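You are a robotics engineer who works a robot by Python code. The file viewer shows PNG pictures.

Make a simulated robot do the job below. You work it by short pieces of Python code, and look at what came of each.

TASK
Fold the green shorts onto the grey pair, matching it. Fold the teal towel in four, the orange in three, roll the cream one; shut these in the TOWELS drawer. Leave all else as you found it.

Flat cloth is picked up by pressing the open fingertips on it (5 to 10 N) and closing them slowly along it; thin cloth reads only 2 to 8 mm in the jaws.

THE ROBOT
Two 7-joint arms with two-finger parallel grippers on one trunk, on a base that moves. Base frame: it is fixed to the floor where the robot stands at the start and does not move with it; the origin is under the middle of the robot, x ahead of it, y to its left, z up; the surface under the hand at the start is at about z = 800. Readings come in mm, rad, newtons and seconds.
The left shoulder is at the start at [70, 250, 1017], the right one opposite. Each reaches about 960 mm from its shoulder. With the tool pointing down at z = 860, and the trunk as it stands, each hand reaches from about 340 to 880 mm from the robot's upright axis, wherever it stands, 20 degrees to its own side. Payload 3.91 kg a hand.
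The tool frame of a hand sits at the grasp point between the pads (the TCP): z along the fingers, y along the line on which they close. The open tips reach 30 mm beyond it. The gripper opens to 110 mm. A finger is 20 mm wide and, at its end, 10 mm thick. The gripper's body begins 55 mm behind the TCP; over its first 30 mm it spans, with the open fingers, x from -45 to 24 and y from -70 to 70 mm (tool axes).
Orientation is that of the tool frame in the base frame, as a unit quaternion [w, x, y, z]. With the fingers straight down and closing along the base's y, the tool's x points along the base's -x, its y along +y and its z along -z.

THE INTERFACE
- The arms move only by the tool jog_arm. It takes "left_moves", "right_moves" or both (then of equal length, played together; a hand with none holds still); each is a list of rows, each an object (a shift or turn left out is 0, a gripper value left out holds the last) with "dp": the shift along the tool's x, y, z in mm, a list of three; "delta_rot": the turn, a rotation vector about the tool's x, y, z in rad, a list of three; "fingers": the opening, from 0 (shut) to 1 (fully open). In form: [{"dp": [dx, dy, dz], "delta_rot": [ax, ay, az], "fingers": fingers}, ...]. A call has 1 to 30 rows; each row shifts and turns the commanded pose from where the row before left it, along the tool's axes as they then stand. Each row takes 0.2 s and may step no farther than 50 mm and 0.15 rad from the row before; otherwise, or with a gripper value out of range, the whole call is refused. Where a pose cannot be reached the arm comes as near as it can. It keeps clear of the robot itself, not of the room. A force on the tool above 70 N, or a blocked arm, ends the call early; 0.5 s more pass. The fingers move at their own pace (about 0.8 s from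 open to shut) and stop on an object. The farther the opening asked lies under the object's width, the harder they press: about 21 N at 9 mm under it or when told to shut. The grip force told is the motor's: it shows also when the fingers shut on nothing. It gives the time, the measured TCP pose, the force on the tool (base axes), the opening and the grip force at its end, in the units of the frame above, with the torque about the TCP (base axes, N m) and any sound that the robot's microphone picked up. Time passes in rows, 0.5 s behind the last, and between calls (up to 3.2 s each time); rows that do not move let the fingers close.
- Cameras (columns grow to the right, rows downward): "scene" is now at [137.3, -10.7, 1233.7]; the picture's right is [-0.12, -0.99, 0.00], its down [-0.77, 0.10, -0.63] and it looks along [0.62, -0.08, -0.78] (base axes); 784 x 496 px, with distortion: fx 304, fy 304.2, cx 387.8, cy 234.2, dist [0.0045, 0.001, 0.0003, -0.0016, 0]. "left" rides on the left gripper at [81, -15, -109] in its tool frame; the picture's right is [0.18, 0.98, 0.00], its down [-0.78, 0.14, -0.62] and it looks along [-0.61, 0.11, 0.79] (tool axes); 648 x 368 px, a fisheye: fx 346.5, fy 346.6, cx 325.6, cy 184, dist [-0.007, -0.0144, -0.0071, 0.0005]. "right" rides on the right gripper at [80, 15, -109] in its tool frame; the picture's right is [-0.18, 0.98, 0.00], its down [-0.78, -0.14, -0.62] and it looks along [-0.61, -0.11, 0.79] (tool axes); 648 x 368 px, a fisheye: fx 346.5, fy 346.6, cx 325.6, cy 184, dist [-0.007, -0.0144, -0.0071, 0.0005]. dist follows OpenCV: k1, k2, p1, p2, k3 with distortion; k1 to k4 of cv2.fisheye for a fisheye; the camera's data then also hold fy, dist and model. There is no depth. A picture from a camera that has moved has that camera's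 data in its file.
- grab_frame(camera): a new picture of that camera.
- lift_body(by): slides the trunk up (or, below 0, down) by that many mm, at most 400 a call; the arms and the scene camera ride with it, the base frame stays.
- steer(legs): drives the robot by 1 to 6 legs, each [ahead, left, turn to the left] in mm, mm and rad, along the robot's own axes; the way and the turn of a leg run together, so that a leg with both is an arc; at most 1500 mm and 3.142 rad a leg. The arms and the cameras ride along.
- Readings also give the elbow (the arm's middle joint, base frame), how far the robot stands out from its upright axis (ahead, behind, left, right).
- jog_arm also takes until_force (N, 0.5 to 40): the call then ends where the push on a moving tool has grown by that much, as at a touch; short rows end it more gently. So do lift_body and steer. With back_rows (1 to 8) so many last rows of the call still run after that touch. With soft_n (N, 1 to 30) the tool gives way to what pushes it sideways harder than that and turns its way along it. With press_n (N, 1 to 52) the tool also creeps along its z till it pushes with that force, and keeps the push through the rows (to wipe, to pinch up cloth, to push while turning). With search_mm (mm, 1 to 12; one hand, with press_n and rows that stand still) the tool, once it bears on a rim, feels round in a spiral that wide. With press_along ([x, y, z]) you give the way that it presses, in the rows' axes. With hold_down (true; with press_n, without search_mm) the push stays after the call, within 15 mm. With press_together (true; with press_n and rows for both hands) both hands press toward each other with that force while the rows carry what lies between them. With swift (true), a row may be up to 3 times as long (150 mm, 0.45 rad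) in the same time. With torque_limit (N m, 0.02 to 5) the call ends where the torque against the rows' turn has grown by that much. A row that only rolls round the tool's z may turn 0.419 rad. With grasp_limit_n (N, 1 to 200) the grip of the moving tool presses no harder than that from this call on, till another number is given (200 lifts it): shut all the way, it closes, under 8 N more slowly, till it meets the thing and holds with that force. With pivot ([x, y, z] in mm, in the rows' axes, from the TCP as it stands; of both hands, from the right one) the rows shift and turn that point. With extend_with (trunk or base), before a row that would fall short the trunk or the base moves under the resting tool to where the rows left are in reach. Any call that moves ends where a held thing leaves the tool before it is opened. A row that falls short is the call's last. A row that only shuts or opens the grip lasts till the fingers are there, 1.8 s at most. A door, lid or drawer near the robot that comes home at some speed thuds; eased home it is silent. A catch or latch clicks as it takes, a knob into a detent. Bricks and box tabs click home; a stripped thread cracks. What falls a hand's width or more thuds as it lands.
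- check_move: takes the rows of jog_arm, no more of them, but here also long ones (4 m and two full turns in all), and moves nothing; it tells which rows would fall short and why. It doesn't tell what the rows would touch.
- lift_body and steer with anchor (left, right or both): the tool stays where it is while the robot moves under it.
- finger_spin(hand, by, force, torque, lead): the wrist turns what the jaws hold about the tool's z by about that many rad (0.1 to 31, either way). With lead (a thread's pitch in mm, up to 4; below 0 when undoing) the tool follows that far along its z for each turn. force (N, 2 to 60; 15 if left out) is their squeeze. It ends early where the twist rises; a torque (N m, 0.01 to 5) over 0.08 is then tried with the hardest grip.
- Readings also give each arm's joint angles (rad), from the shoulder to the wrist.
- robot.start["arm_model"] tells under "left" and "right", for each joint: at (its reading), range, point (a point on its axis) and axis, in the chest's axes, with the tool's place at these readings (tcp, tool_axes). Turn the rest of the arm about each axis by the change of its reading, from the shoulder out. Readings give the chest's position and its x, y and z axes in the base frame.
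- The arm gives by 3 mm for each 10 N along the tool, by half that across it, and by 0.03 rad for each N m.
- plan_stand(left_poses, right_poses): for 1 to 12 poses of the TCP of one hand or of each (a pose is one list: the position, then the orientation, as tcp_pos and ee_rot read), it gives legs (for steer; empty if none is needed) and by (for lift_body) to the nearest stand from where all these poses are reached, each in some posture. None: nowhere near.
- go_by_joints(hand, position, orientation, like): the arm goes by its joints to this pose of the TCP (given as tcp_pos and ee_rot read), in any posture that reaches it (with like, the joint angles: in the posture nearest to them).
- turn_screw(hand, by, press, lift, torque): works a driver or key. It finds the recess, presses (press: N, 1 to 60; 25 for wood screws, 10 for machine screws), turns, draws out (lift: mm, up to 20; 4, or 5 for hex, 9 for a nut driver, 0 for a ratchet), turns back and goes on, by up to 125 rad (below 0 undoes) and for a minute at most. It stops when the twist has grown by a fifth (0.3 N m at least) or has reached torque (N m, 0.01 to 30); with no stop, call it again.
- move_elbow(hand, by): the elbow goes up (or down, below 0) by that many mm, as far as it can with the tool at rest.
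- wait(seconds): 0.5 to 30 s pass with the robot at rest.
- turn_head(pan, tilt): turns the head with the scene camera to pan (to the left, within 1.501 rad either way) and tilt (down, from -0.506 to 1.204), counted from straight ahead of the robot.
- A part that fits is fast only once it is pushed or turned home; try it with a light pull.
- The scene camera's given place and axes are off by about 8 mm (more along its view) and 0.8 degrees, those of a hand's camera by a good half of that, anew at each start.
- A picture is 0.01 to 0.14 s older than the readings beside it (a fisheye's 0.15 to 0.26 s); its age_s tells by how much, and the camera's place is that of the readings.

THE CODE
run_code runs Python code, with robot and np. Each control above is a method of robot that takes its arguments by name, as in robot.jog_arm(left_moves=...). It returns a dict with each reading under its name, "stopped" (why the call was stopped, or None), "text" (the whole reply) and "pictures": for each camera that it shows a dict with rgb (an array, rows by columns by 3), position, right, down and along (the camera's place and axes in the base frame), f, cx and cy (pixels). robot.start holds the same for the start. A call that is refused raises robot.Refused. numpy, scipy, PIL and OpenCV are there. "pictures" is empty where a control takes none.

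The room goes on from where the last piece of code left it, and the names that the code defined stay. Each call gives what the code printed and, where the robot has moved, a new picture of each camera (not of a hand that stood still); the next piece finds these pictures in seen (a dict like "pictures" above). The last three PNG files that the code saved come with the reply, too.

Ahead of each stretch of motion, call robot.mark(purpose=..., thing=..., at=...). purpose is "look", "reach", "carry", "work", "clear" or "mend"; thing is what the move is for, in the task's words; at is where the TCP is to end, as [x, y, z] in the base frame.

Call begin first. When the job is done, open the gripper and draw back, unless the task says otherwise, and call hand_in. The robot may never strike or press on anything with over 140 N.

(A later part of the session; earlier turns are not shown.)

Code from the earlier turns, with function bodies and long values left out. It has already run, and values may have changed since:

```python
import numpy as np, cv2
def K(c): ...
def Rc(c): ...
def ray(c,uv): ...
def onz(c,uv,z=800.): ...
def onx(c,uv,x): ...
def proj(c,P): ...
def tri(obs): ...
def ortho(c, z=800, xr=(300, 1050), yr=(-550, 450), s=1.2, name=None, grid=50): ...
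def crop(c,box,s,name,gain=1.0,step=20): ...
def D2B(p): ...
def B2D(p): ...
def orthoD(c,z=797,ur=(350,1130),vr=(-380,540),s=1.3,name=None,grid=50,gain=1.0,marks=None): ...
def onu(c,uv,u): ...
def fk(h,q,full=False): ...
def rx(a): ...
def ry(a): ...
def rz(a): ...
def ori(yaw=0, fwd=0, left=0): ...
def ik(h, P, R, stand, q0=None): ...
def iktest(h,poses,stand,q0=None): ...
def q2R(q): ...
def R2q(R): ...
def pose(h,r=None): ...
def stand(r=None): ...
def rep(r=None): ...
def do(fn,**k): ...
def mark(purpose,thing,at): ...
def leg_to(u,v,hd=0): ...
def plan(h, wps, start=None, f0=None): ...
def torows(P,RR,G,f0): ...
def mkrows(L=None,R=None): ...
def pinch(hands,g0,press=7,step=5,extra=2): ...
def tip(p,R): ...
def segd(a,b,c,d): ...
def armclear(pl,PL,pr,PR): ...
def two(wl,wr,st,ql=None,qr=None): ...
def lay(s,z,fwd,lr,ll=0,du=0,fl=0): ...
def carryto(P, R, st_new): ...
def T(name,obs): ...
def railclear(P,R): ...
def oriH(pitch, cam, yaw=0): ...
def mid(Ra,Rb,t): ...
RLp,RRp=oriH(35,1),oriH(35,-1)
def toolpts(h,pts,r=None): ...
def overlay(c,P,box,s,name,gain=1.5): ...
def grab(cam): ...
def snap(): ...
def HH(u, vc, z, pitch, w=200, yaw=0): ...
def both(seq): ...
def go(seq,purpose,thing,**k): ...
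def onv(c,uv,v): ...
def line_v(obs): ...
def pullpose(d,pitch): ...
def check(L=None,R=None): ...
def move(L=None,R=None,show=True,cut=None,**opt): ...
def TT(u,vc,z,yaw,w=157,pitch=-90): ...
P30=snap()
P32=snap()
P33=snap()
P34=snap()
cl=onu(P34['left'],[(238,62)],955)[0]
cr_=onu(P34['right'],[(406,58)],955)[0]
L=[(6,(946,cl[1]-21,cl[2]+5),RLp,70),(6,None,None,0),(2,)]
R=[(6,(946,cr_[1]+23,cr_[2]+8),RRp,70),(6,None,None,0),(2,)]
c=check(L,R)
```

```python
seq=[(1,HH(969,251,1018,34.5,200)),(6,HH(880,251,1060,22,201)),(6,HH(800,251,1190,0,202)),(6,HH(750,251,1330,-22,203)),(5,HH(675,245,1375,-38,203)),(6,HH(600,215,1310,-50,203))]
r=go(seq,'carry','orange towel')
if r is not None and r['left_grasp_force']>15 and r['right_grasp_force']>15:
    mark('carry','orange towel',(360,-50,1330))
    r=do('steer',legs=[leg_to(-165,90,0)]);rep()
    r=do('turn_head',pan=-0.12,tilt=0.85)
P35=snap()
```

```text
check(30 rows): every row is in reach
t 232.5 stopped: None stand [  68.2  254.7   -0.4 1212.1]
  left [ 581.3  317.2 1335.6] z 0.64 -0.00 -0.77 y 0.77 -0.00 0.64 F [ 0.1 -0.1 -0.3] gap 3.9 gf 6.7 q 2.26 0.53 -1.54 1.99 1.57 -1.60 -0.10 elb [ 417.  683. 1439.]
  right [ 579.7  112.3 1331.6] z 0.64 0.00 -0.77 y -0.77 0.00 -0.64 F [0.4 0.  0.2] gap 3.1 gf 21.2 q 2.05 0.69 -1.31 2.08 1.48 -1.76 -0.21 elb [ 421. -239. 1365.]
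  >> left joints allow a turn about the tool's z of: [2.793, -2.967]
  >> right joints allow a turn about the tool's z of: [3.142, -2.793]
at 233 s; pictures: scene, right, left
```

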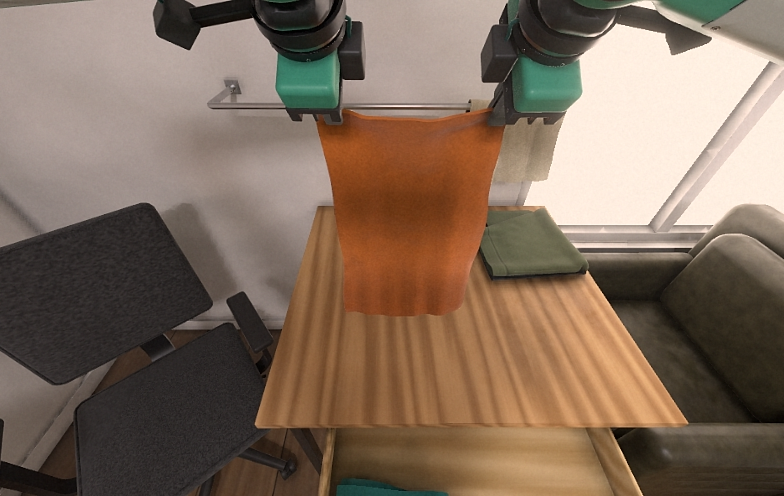

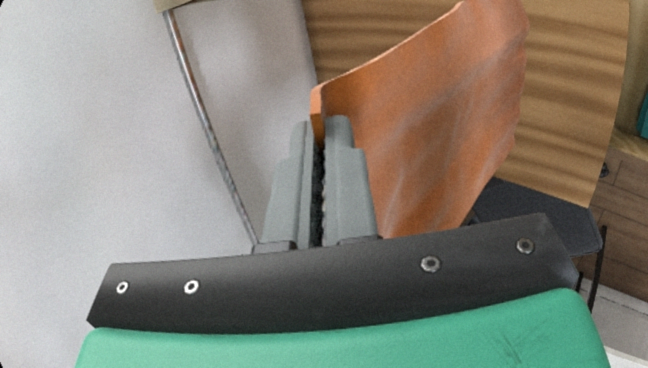

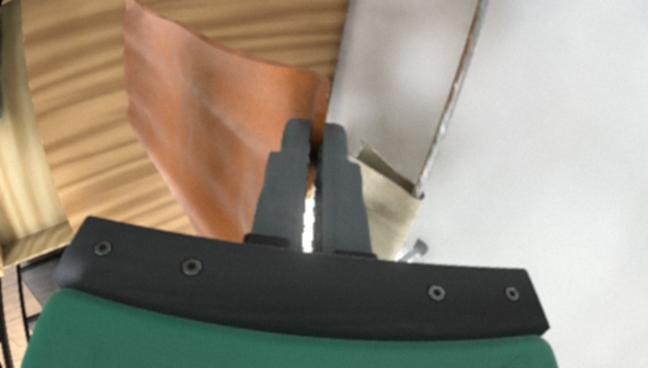

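```python
mark('carry','orange towel',(350,-50,1330))
r=do('steer',legs=[leg_to(-165,90,0)]);rep()
r=do('turn_head',pan=-0.15,tilt=0.85)
seq=[(10,HH(380,-45,1125,-75,203))]
r=go(seq,'carry','orange towel')
P36=snap()
```

```text
t 236.3 stopped: None stand [-162.7   83.3    0.2 1212.2]
  left [ 347.5  155.9 1335.4] z 0.64 0.00 -0.77 y 0.77 0.00 0.64 F [-0.1 -0.3 -0.4] gap 3.9 gf 6.5 q 2.26 0.53 -1.54 1.99 1.57 -1.60 -0.10 elb [ 180.  521. 1439.]
  right [ 348.   -49.  1331.7] z 0.65 0.01 -0.76 y -0.76 -0.00 -0.65 F [ 0.4 -0.1  0.2] gap 3.1 gf 21.0 q 2.05 0.69 -1.31 2.08 1.48 -1.75 -0.21 elb [ 192. -402. 1365.]
check(10 rows): every row is in reach
t 241.0 stopped: None stand [-162.6   83.4    0.2 1212.2]
  left [ 372.3   56.7 1153.2] z 0.26 0.00 -0.97 y 0.97 -0.00 0.26 F [ 0.1 -0.2 -0.3] gap 3.9 gf 6.9 q 1.95 0.27 -1.66 1.79 1.66 -1.49 -0.06 elb [ 270.  424. 1356.]
  right [ 371.8 -147.5 1153.4] z 0.26 0.00 -0.97 y -0.97 -0.00 -0.26 F [0.3 0.1 0.4] gap 3.1 gf 20.8 q 1.76 0.93 -1.43 2.07 1.57 -1.66 -0.44 elb [ 159. -473. 1262.]
  >> left joints allow a turn about the tool's z of: [2.793, -3.665]
  >> right joints allow a turn about the tool's z of: [3.316, -2.443]
at 242 s; pictures: scene, right, left
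```

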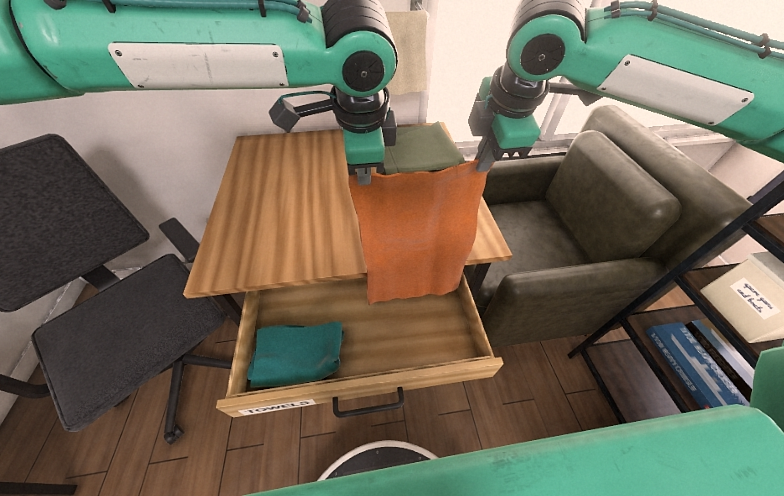

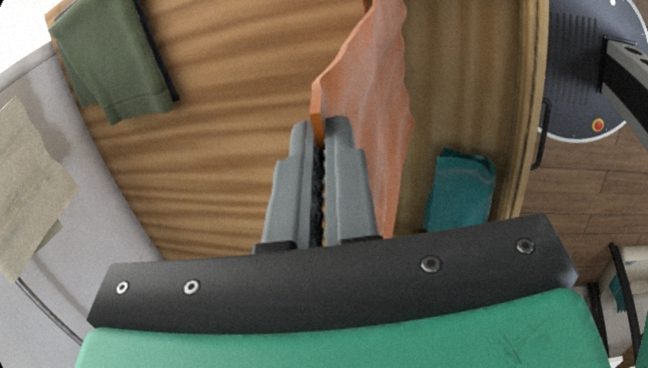

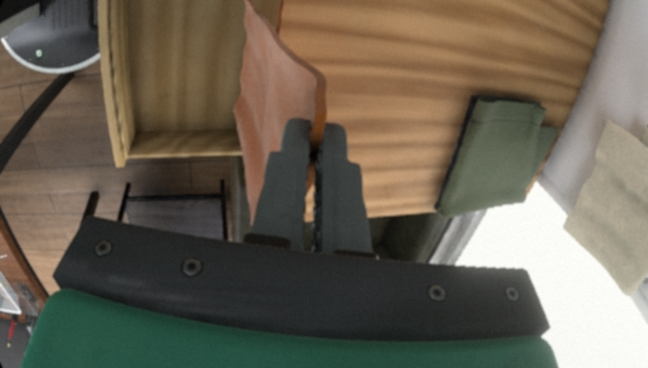

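```python
P36=snap();c=P36['scene']
print('shelf feet',B2D(onz(c,[(570,355)],0)),B2D(onz(P36['left'],[(128,183),(223,180),(95,193)],0)))
T('bl',[(c,(369,303.5)),(P36['left'],(245,0))]);T('bl2',[(c,(369,303.5)),(P36['right'],(414,122))]);T('br',[(c,(458,290)),(P36['left'],(234,110))])
print(onu(c,[(369,303.5),(458,290)],385))
print('right wall inner top',B2D(onz(c,[(490,355),(464,290)],758)),'floor edge',B2D(onz(c,[(466,338)],691)))
crop(c,(330,150,520,400),4,'a.png',1.2)
```

```text
shelf feet [[ 354.6 -836.9    0. ]] [[ -78.5 -858.4    0. ]
 [ 373.1 -854.3    0. ]
 [-263.6 -912.9    0. ]]
bl [369.7  59.9 710.7] [6.4 6.4]
bl2 [364.5  67.7 720.6] [2.8 2.8]
br [ 375.7 -168.   689. ] [16.9 16.9]
[[ 385.    65.6  677.9]
 [ 385.  -185.2  688.3]]
right wall inner top [[ 179.8 -182.7  758. ]
 [ 344.6 -176.1  758. ]] floor edge [[ 248.4 -163.9  691. ]]
at 242 s; pictures: a.png
```

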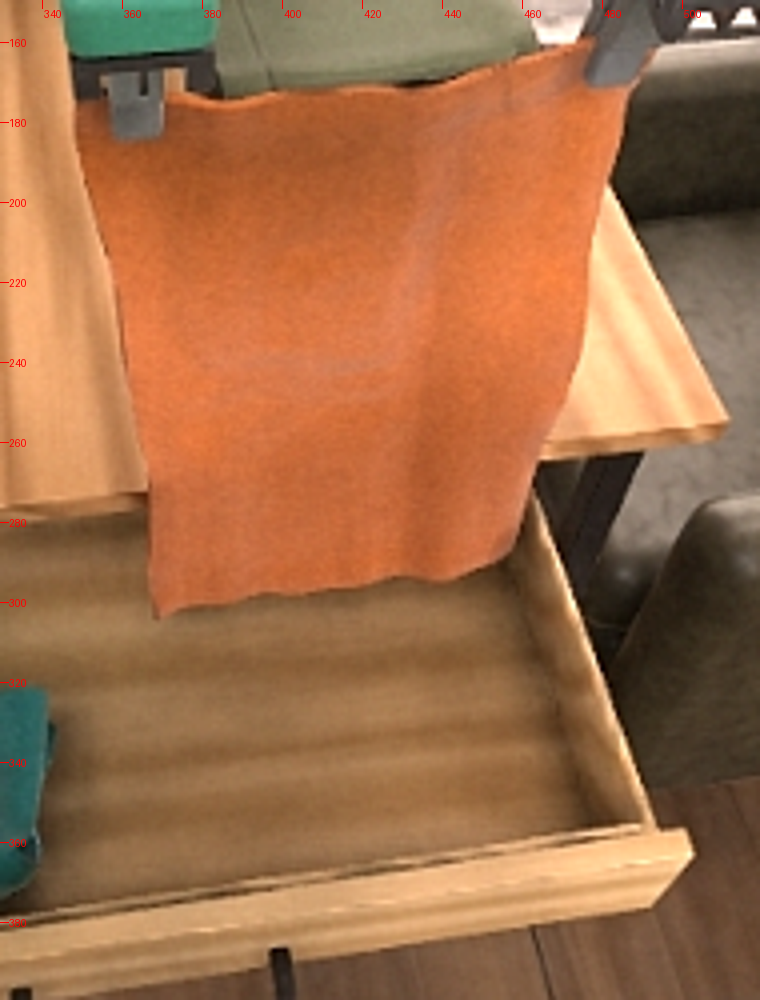

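```python
seq=[(5,HH(398,-25,1108,-75,204)),(3,HH(392,-25,1090,-76,204)),(3,HH(352,-25,1078,-78,204)),(4,HH(310,-25,1035,-80,204))]
r=go(seq,'work','orange towel')
P37=snap()
crop(P37['scene'],(300,170,520,420),4,'a.png',1.2)
```

```text
check(15 rows): every row is in reach
t 245.1 stopped: None stand [-162.5   83.4    0.2 1212.1]
  left [ 304.3   76.8 1065. ] z 0.18 -0.00 -0.98 y 0.98 0.00 0.18 F [ 0.   0.  -0.5] gap 3.9 gf 6.3 q 1.84 0.32 -1.72 2.02 1.59 -1.42 0.12 elb [ 279.  445. 1312.]
  right [ 304.8 -127.1 1065. ] z 0.18 0.00 -0.98 y -0.98 0.00 -0.18 F [0.6 0.1 0.2] gap 3.1 gf 20.9 q 1.64 0.96 -1.51 2.27 1.50 -1.58 -0.25 elb [ 155. -479. 1230.]
  >> left joints allow a turn about the tool's z of: [2.967, -3.665]
  >> right joints allow a turn about the tool's z of: [3.142, -2.618]
at 246 s; pictures: scene, right, left, a.png
```

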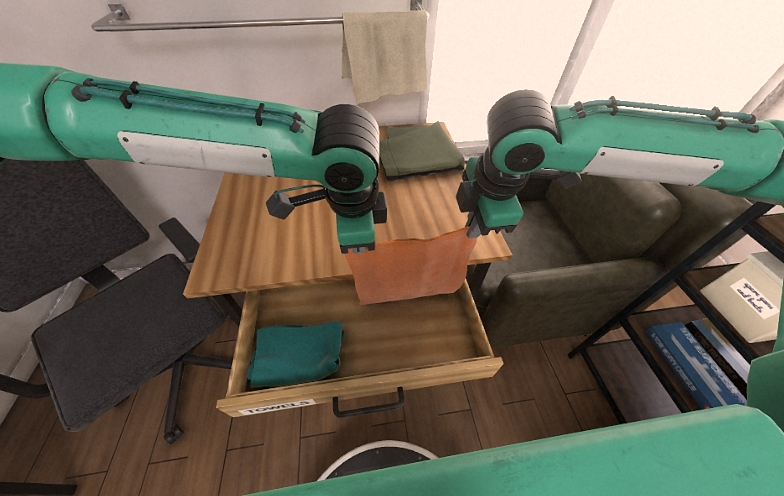

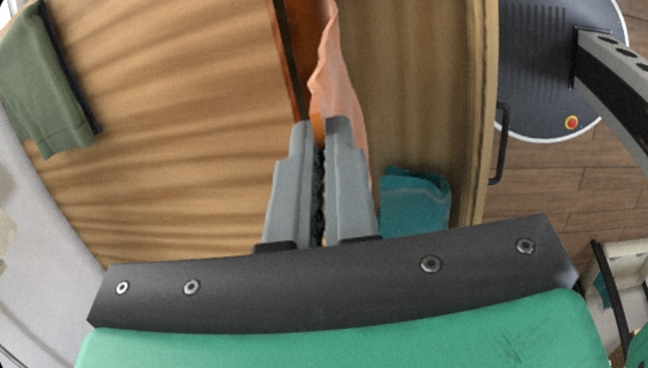

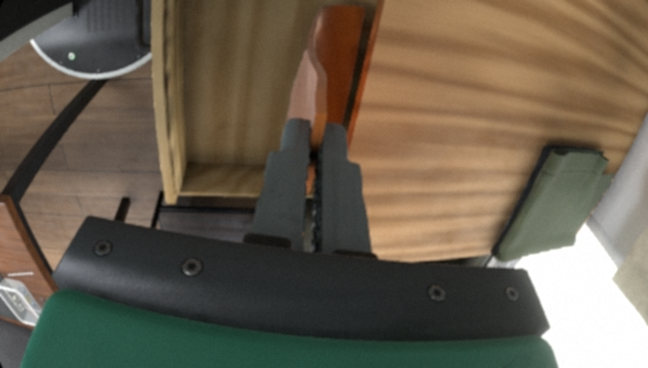

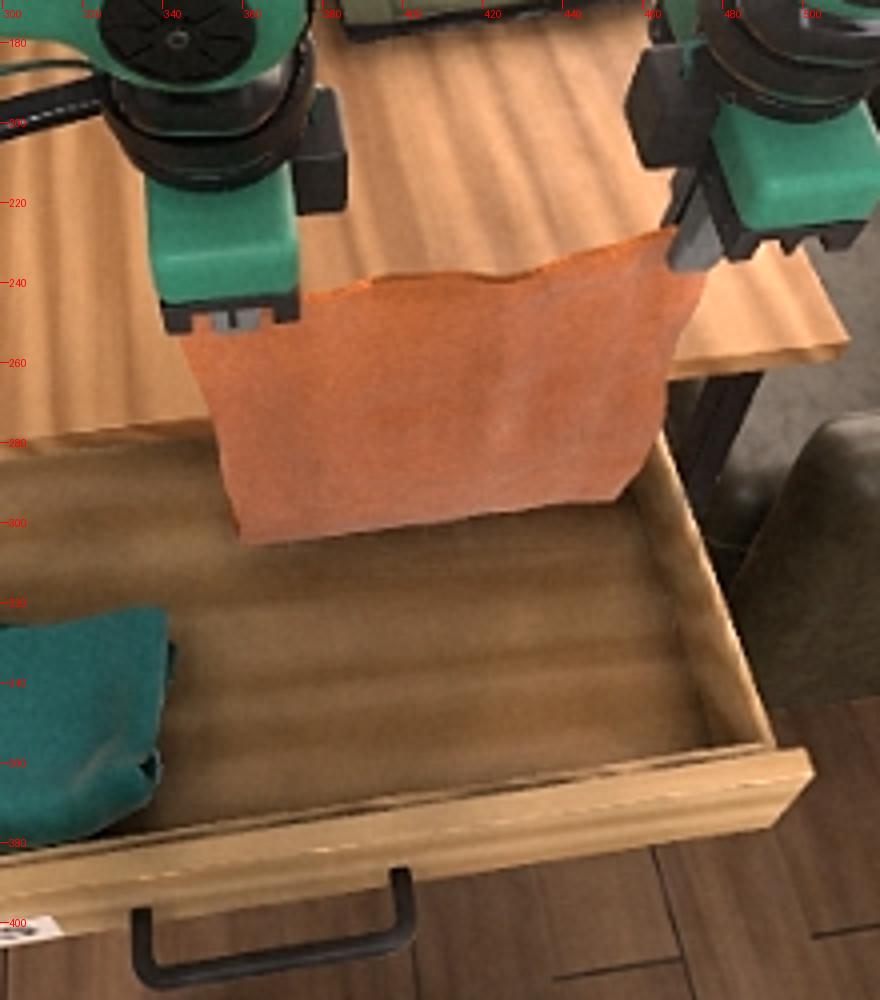

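```python
crop(P37['left'],(260,0,420,160),6,'a.png',2.0)
crop(P37['right'],(250,0,410,160),6,'b.png',2.0)
print(B2D(onz(P37['left'],[(363,7),(358,55),(350,105),(325,6)],695)))
print(B2D(onz(P37['right'],[(287,10),(298,60),(305,100)],695)))
print(B2D(onz(P37['scene'],[(360,305),(453,294)],705)))
```

```text
[[427.1  93.5 695. ]
 [436.1  20.5 695. ]
 [442.2 -62.9 695. ]
 [374.1  85.8 695. ]]
[[ 425.3 -139.4  695. ]
 [ 426.3  -61.5  695. ]
 [ 430.1    5.   695. ]]
[[ 369.3   89.8  705. ]
 [ 365.7 -162.3  705. ]]
at 246 s; pictures: a.png, b.png
```

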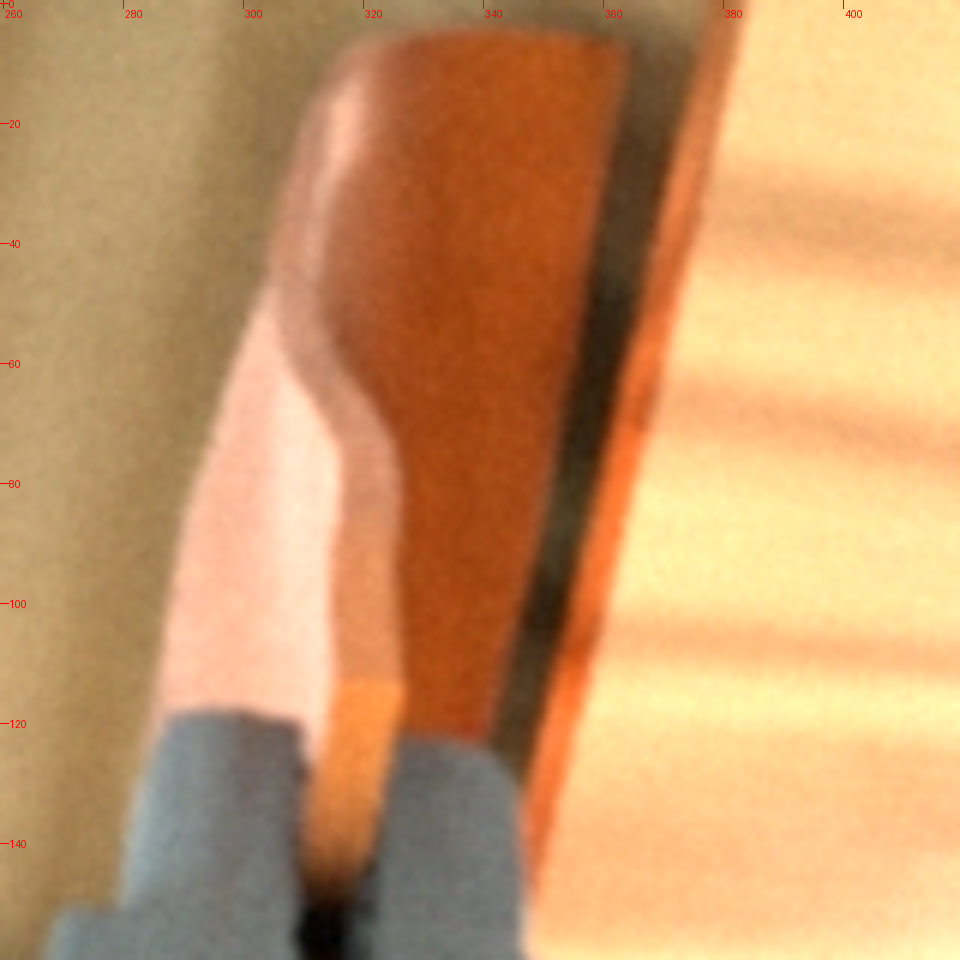

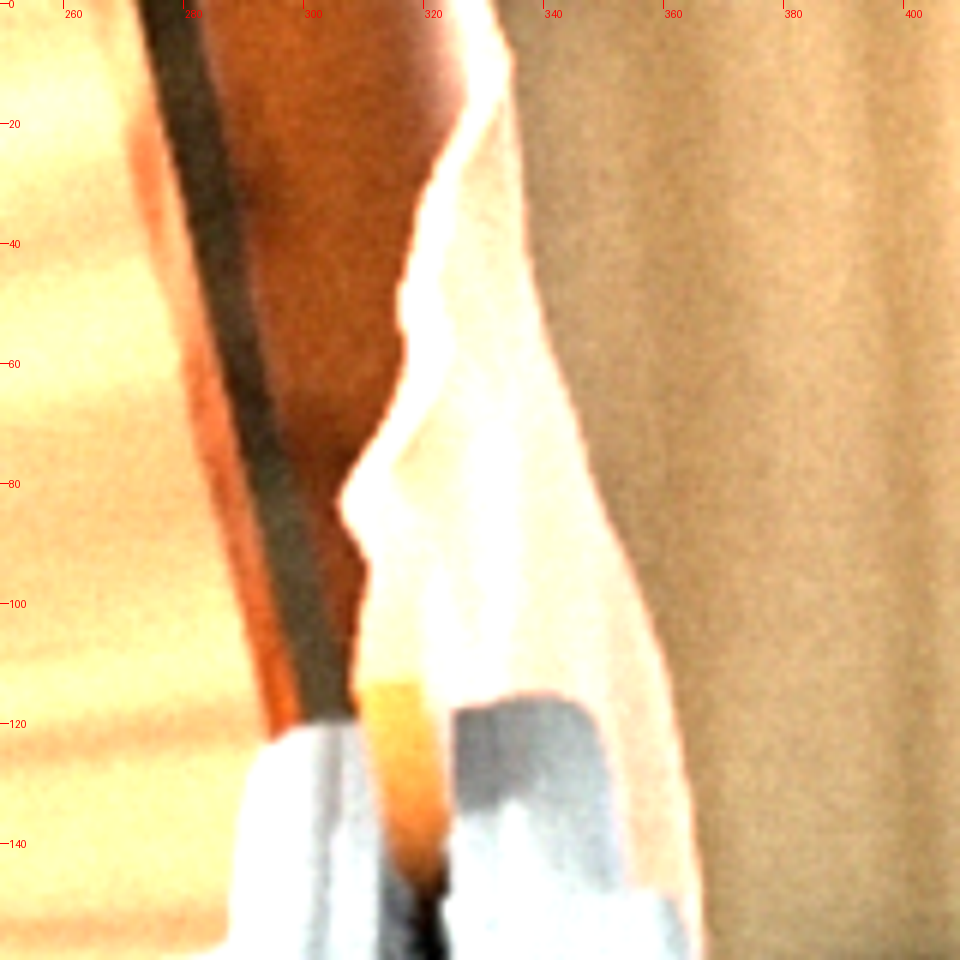

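```python
seq=[(5,HH(250,-22,1030,-84,204))]
r=go(seq,'work','orange towel')
P38=snap()
crop(P38['left'],(260,0,440,160),6,'a.png',2.0)
crop(P38['right'],(220,0,400,160),6,'b.png',2.0)
```

```text
check(5 rows): every row is in reach
t 247.8 stopped: None stand [-162.5   83.4    0.2 1212.6]
  left [ 247.5   80.3 1060.2] z 0.10 -0.00 -1.00 y 0.99 -0.01 0.10 F [ 0.1 -0.2 -0.5] gap 3.9 gf 6.5 q 1.84 0.31 -1.71 2.13 1.66 -1.41 0.21 elb [ 279.  443. 1312.]
  right [ 246.7 -123.6 1059.9] z 0.10 -0.00 -0.99 y -0.99 -0.00 -0.10 F [0.  0.  0.1] gap 3.1 gf 21.0 q 1.63 0.98 -1.50 2.40 1.57 -1.62 -0.15 elb [ 149. -484. 1228.]
  >> left joints allow a turn about the tool's z of: [3.142, -2.793]
  >> right joints allow a turn about the tool's z of: [3.142, -2.793]
at 249 s; pictures: scene, right, left, a.png, b.png
```

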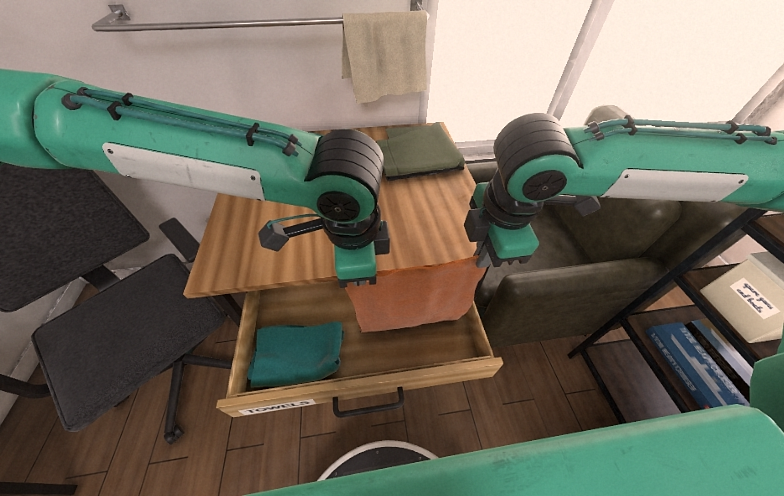

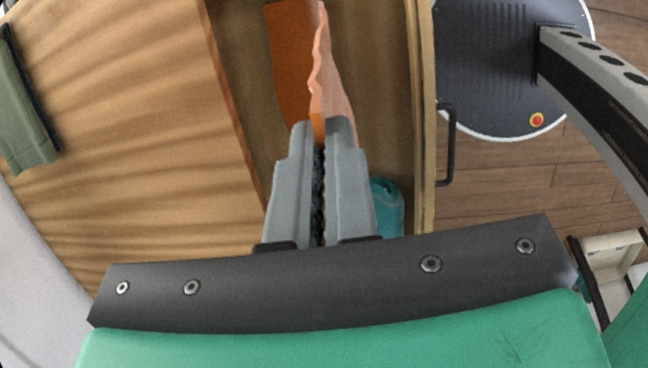

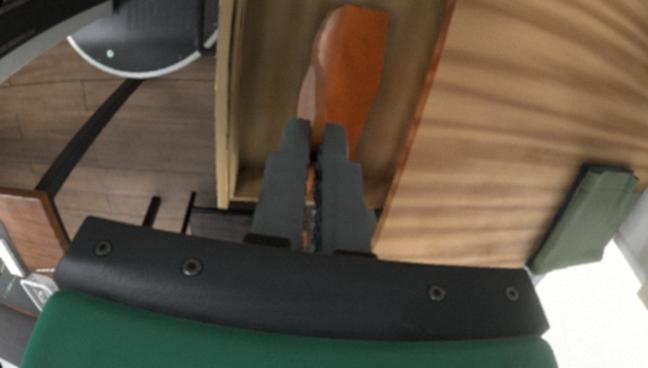

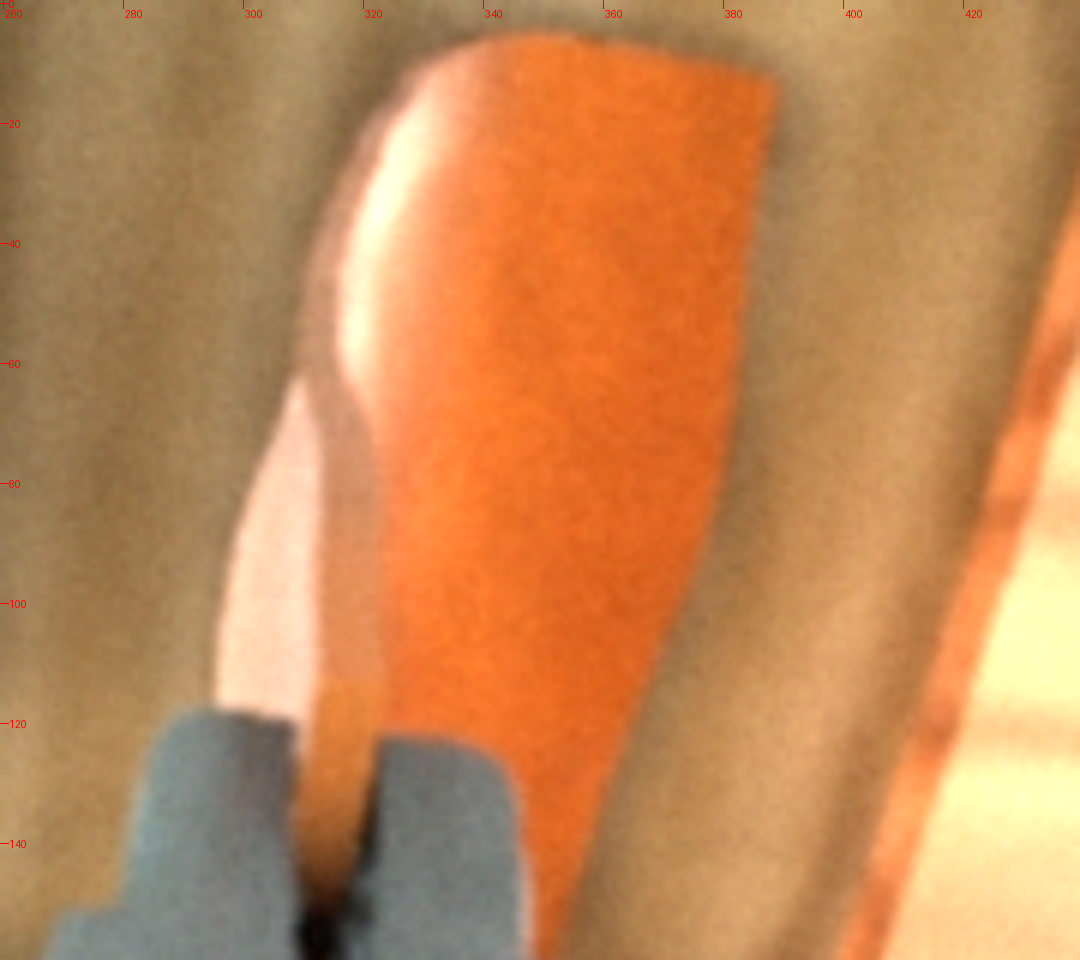

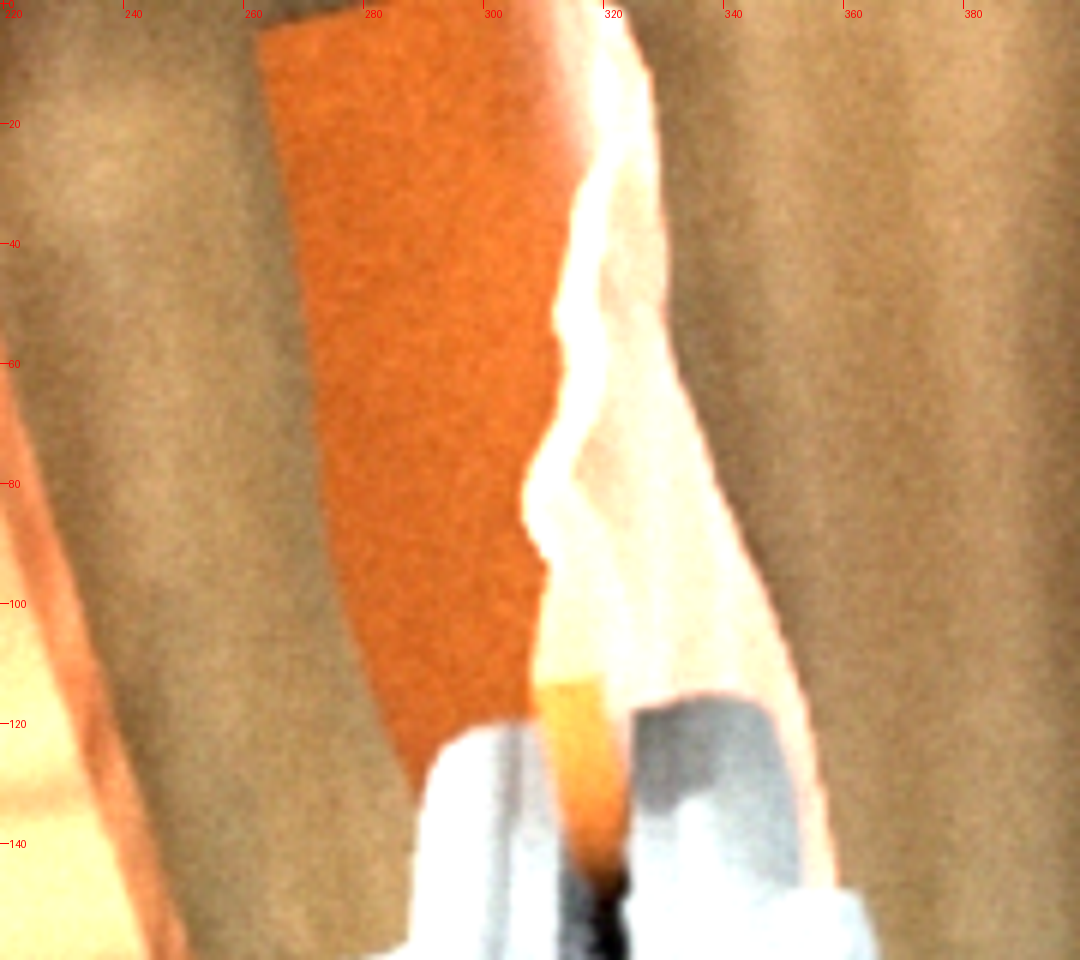

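```python
E=np.r_[B2D(onz(P38['left'],[(388,12),(378,85),(358,135)],695)),B2D(onz(P38['right'],[(262,5),(274,90),(288,128)],695))];print(E)
e=float(np.mean(E[[0,1,3,4],0]));print(e)
seq=[(5,HH(e-143,-24,972,-86,205)),(6,HH(e-70,-24,903,-84,205)),(6,HH(e-2,-24,838,-82,205))]
r=go(seq,'work','orange towel')
P39=snap()
orthoD(P39['scene'],z=702,name='a.png',gain=1.3,ur=(150,480),vr=(-220,200),s=2.6)
crop(P39['left'],(100,0,440,240),3.5,'b.png',2.0)
crop(P39['right'],(200,0,540,240),3.5,'c.png',2.0)
```

```text
[[ 374.9   99.3  695. ]
 [ 387.1  -13.2  695. ]
 [ 376.2 -103.3  695. ]
 [ 370.6 -154.8  695. ]
 [ 384.8  -23.6  695. ]
 [ 378.8   44.4  695. ]]
379.34459881056245
check(17 rows): every row is in reach
t 253.1 stopped: None stand [-162.5   83.4    0.2 1209.1]
  left [373.8  79.7 867.7] z 0.14 0.00 -0.99 y 0.99 0.00 0.14 F [ 0.1 -0.2 -0.5] gap 3.9 gf 6.2 q 1.57 0.25 -1.97 1.74 1.34 -1.18 -0.01 elb [ 298.  419. 1200.]
  right [ 373.7 -126.6  866.9] z 0.13 -0.00 -0.99 y -0.99 -0.00 -0.13 F [ 0.1 -0.2  0.5] gap 3.1 gf 21.0 q 1.34 0.84 -1.70 1.96 1.17 -1.31 -0.38 elb [ 183. -448. 1142.]
  >> left joints allow a turn about the tool's z of: [2.967, -3.142]
  >> right joints allow a turn about the tool's z of: [3.491, -2.618]
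at 253 s; pictures: scene, right, left, a.png, b.png, c.png
```

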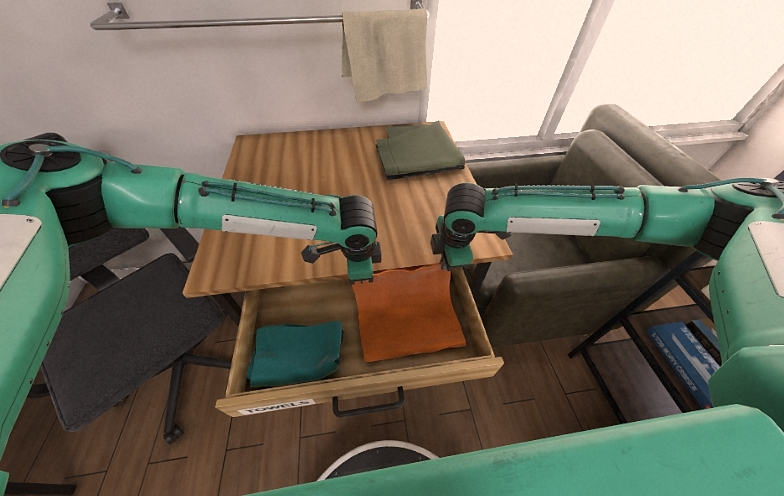

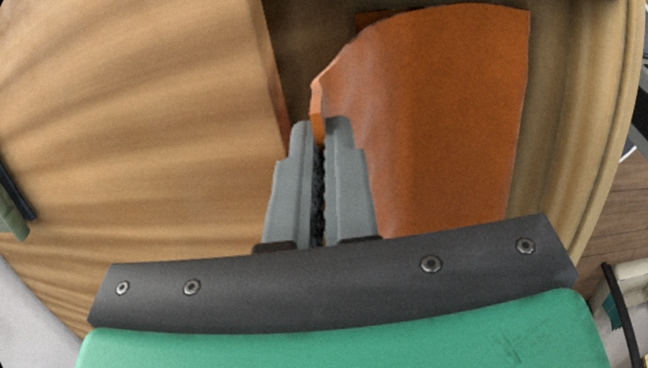

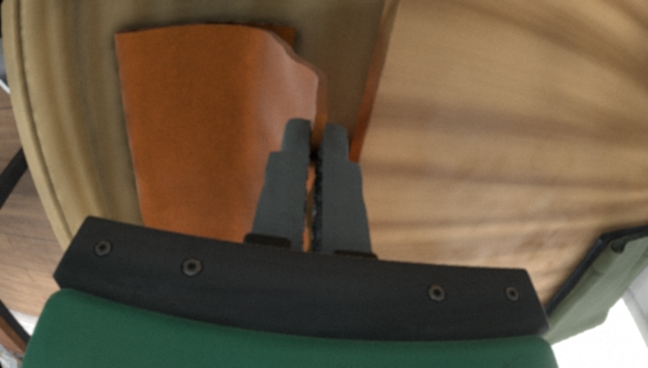

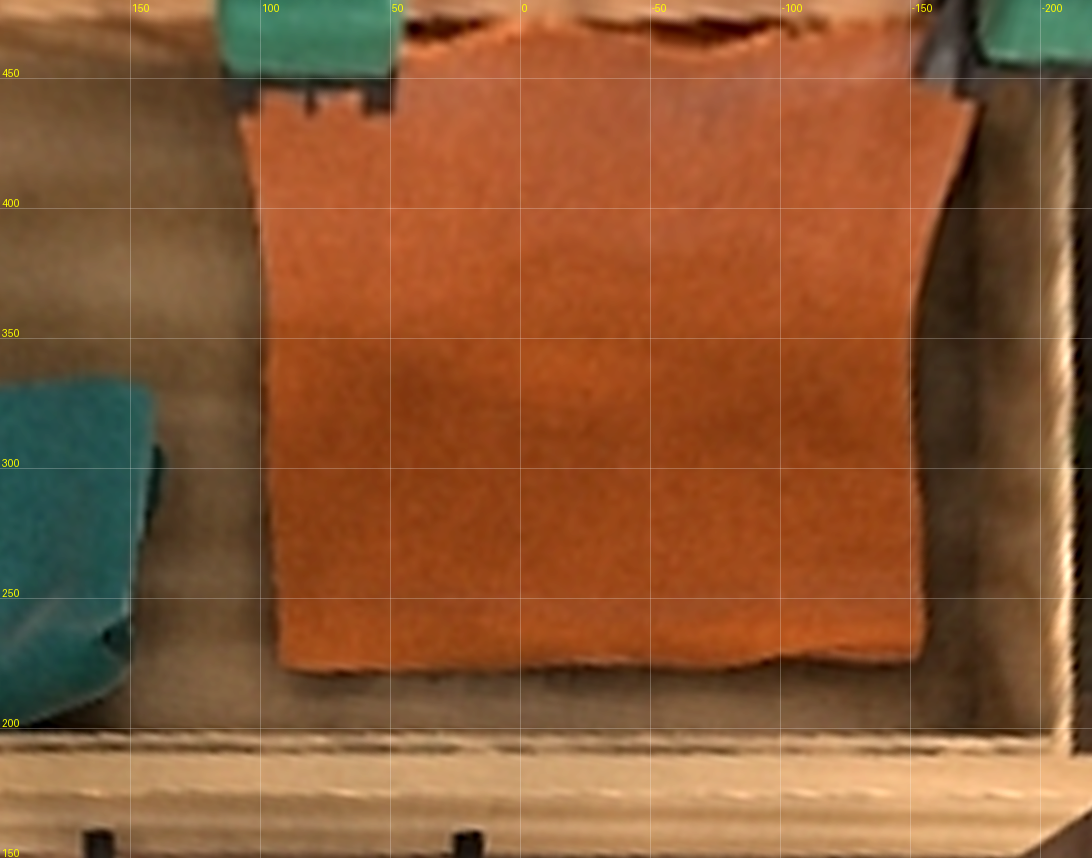

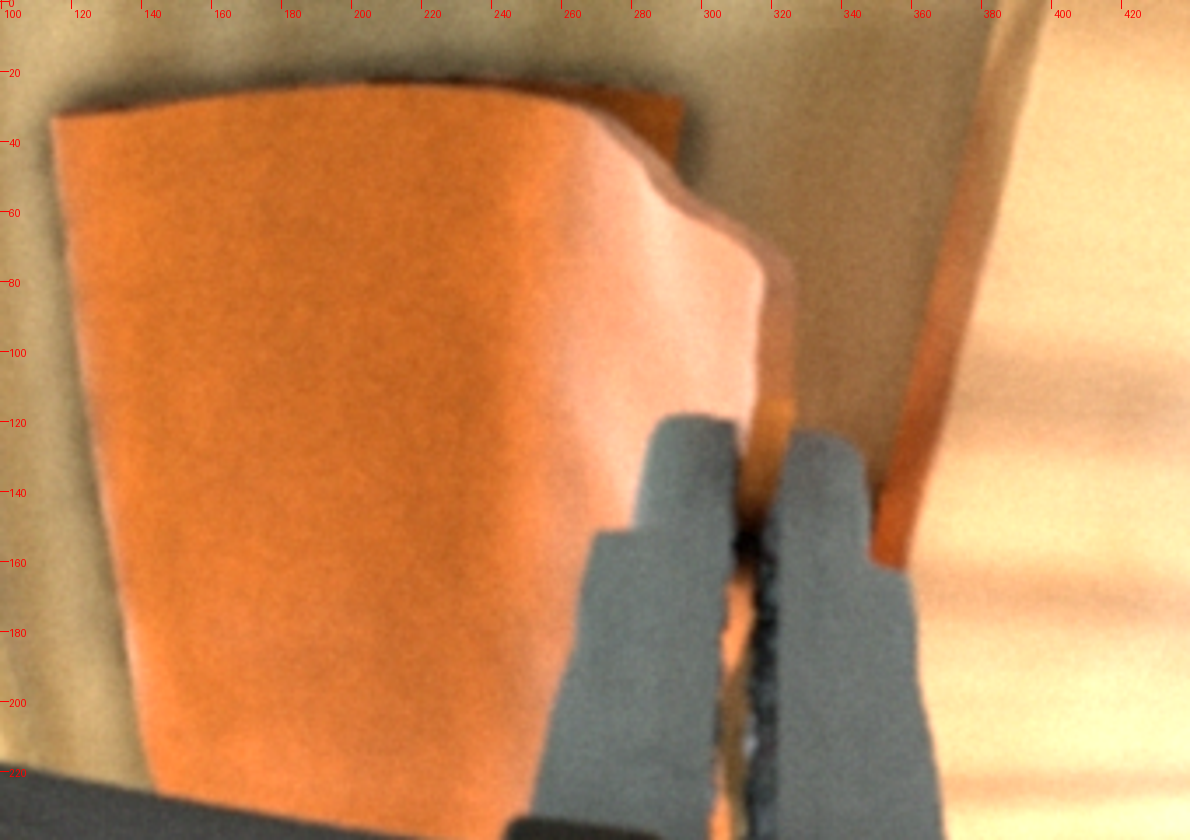

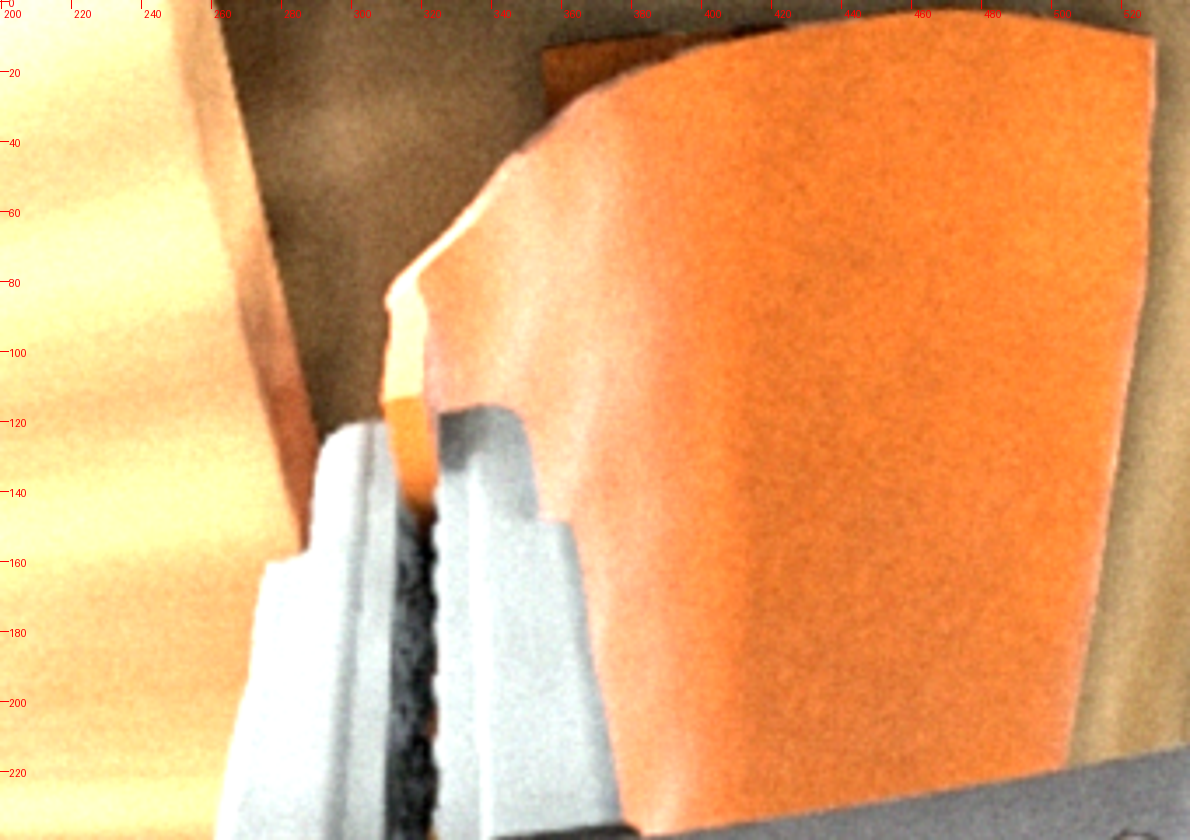

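```python
print('fold',B2D(onz(P39['left'],[(114,34),(127,130),(143,225)],703)),B2D(onz(P39['right'],[(527,12),(520,110),(502,215)],703)))
print('edge',B2D(onz(P39['left'],[(295,28)],695)),B2D(onz(P39['right'],[(352,14)],695)))
print('side edge L',onv(P39['left'],[(230,23),(265,29),(280,40),(295,57),(322,76)],101))
print('side edge R',onv(P39['right'],[(400,12),(365,27),(343,45),(310,83)],-150))
```

```text
fold [[ 226.9   89.7  703. ]
 [ 231.9   -1.9  703. ]
 [ 229.5 -125.6  703. ]] [[ 229.4 -155.   703. ]
 [ 231.1  -65.7  703. ]
 [ 232.1   62.4  703. ]]
edge [[376.9  98.1 695. ]] [[ 371.4 -156.7  695. ]]
side edge L [[326.  101.  710.1]
 [352.9 101.  721.8]
 [363.2 101.  749.6]
 [370.9 101.  784.1]
 [382.9 101.  811. ]]
side edge R [[ 332.5 -150.   670.8]
 [ 361.3 -150.   719.3]
 [ 373.5 -150.   764.2]
 [ 383.7 -150.   824.6]]
at 253 s; pictures: none, as the robot has not moved
```

```python
seq=[(2,HH(384,-27,828,-82,206)),(5,HH(322,-28,768,-76,207)),(6,HH(258,-30,724,-72,208))]
r=go(seq,'work','orange towel')
P40=snap()
crop(P40['left'],(180,0,560,240),3.5,'b.png',2.0)
crop(P40['right'],(90,0,470,240),3.5,'c.png',2.0)
```

```text
check(13 rows): every row is in reach
t 256.5 stopped: None stand [-162.5   83.4    0.2 1216.4]
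  left [248.   73.8 752.7] z 0.31 0.00 -0.95 y 0.95 -0.00 0.31 F [ 0.1  0.  -0.3] gap 3.9 gf 6.2 q 1.34 0.15 -2.16 1.92 0.78 -1.23 0.51 elb [ 291.  382. 1114.]
  right [ 248.8 -133.9  752. ] z 0.31 0.01 -0.95 y -0.95 0.00 -0.31 F [ 0.3 -0.   0.9] gap 3.1 gf 21.1 q 1.02 0.92 -1.86 2.16 0.50 -1.18 -0.01 elb [ 126. -471. 1078.]
  >> left joints allow a turn about the tool's z of: [3.84, -4.014]
  >> right joints allow a turn about the tool's z of: [4.538, -3.491]
at 257 s; pictures: scene, right, left, b.png, c.png
```

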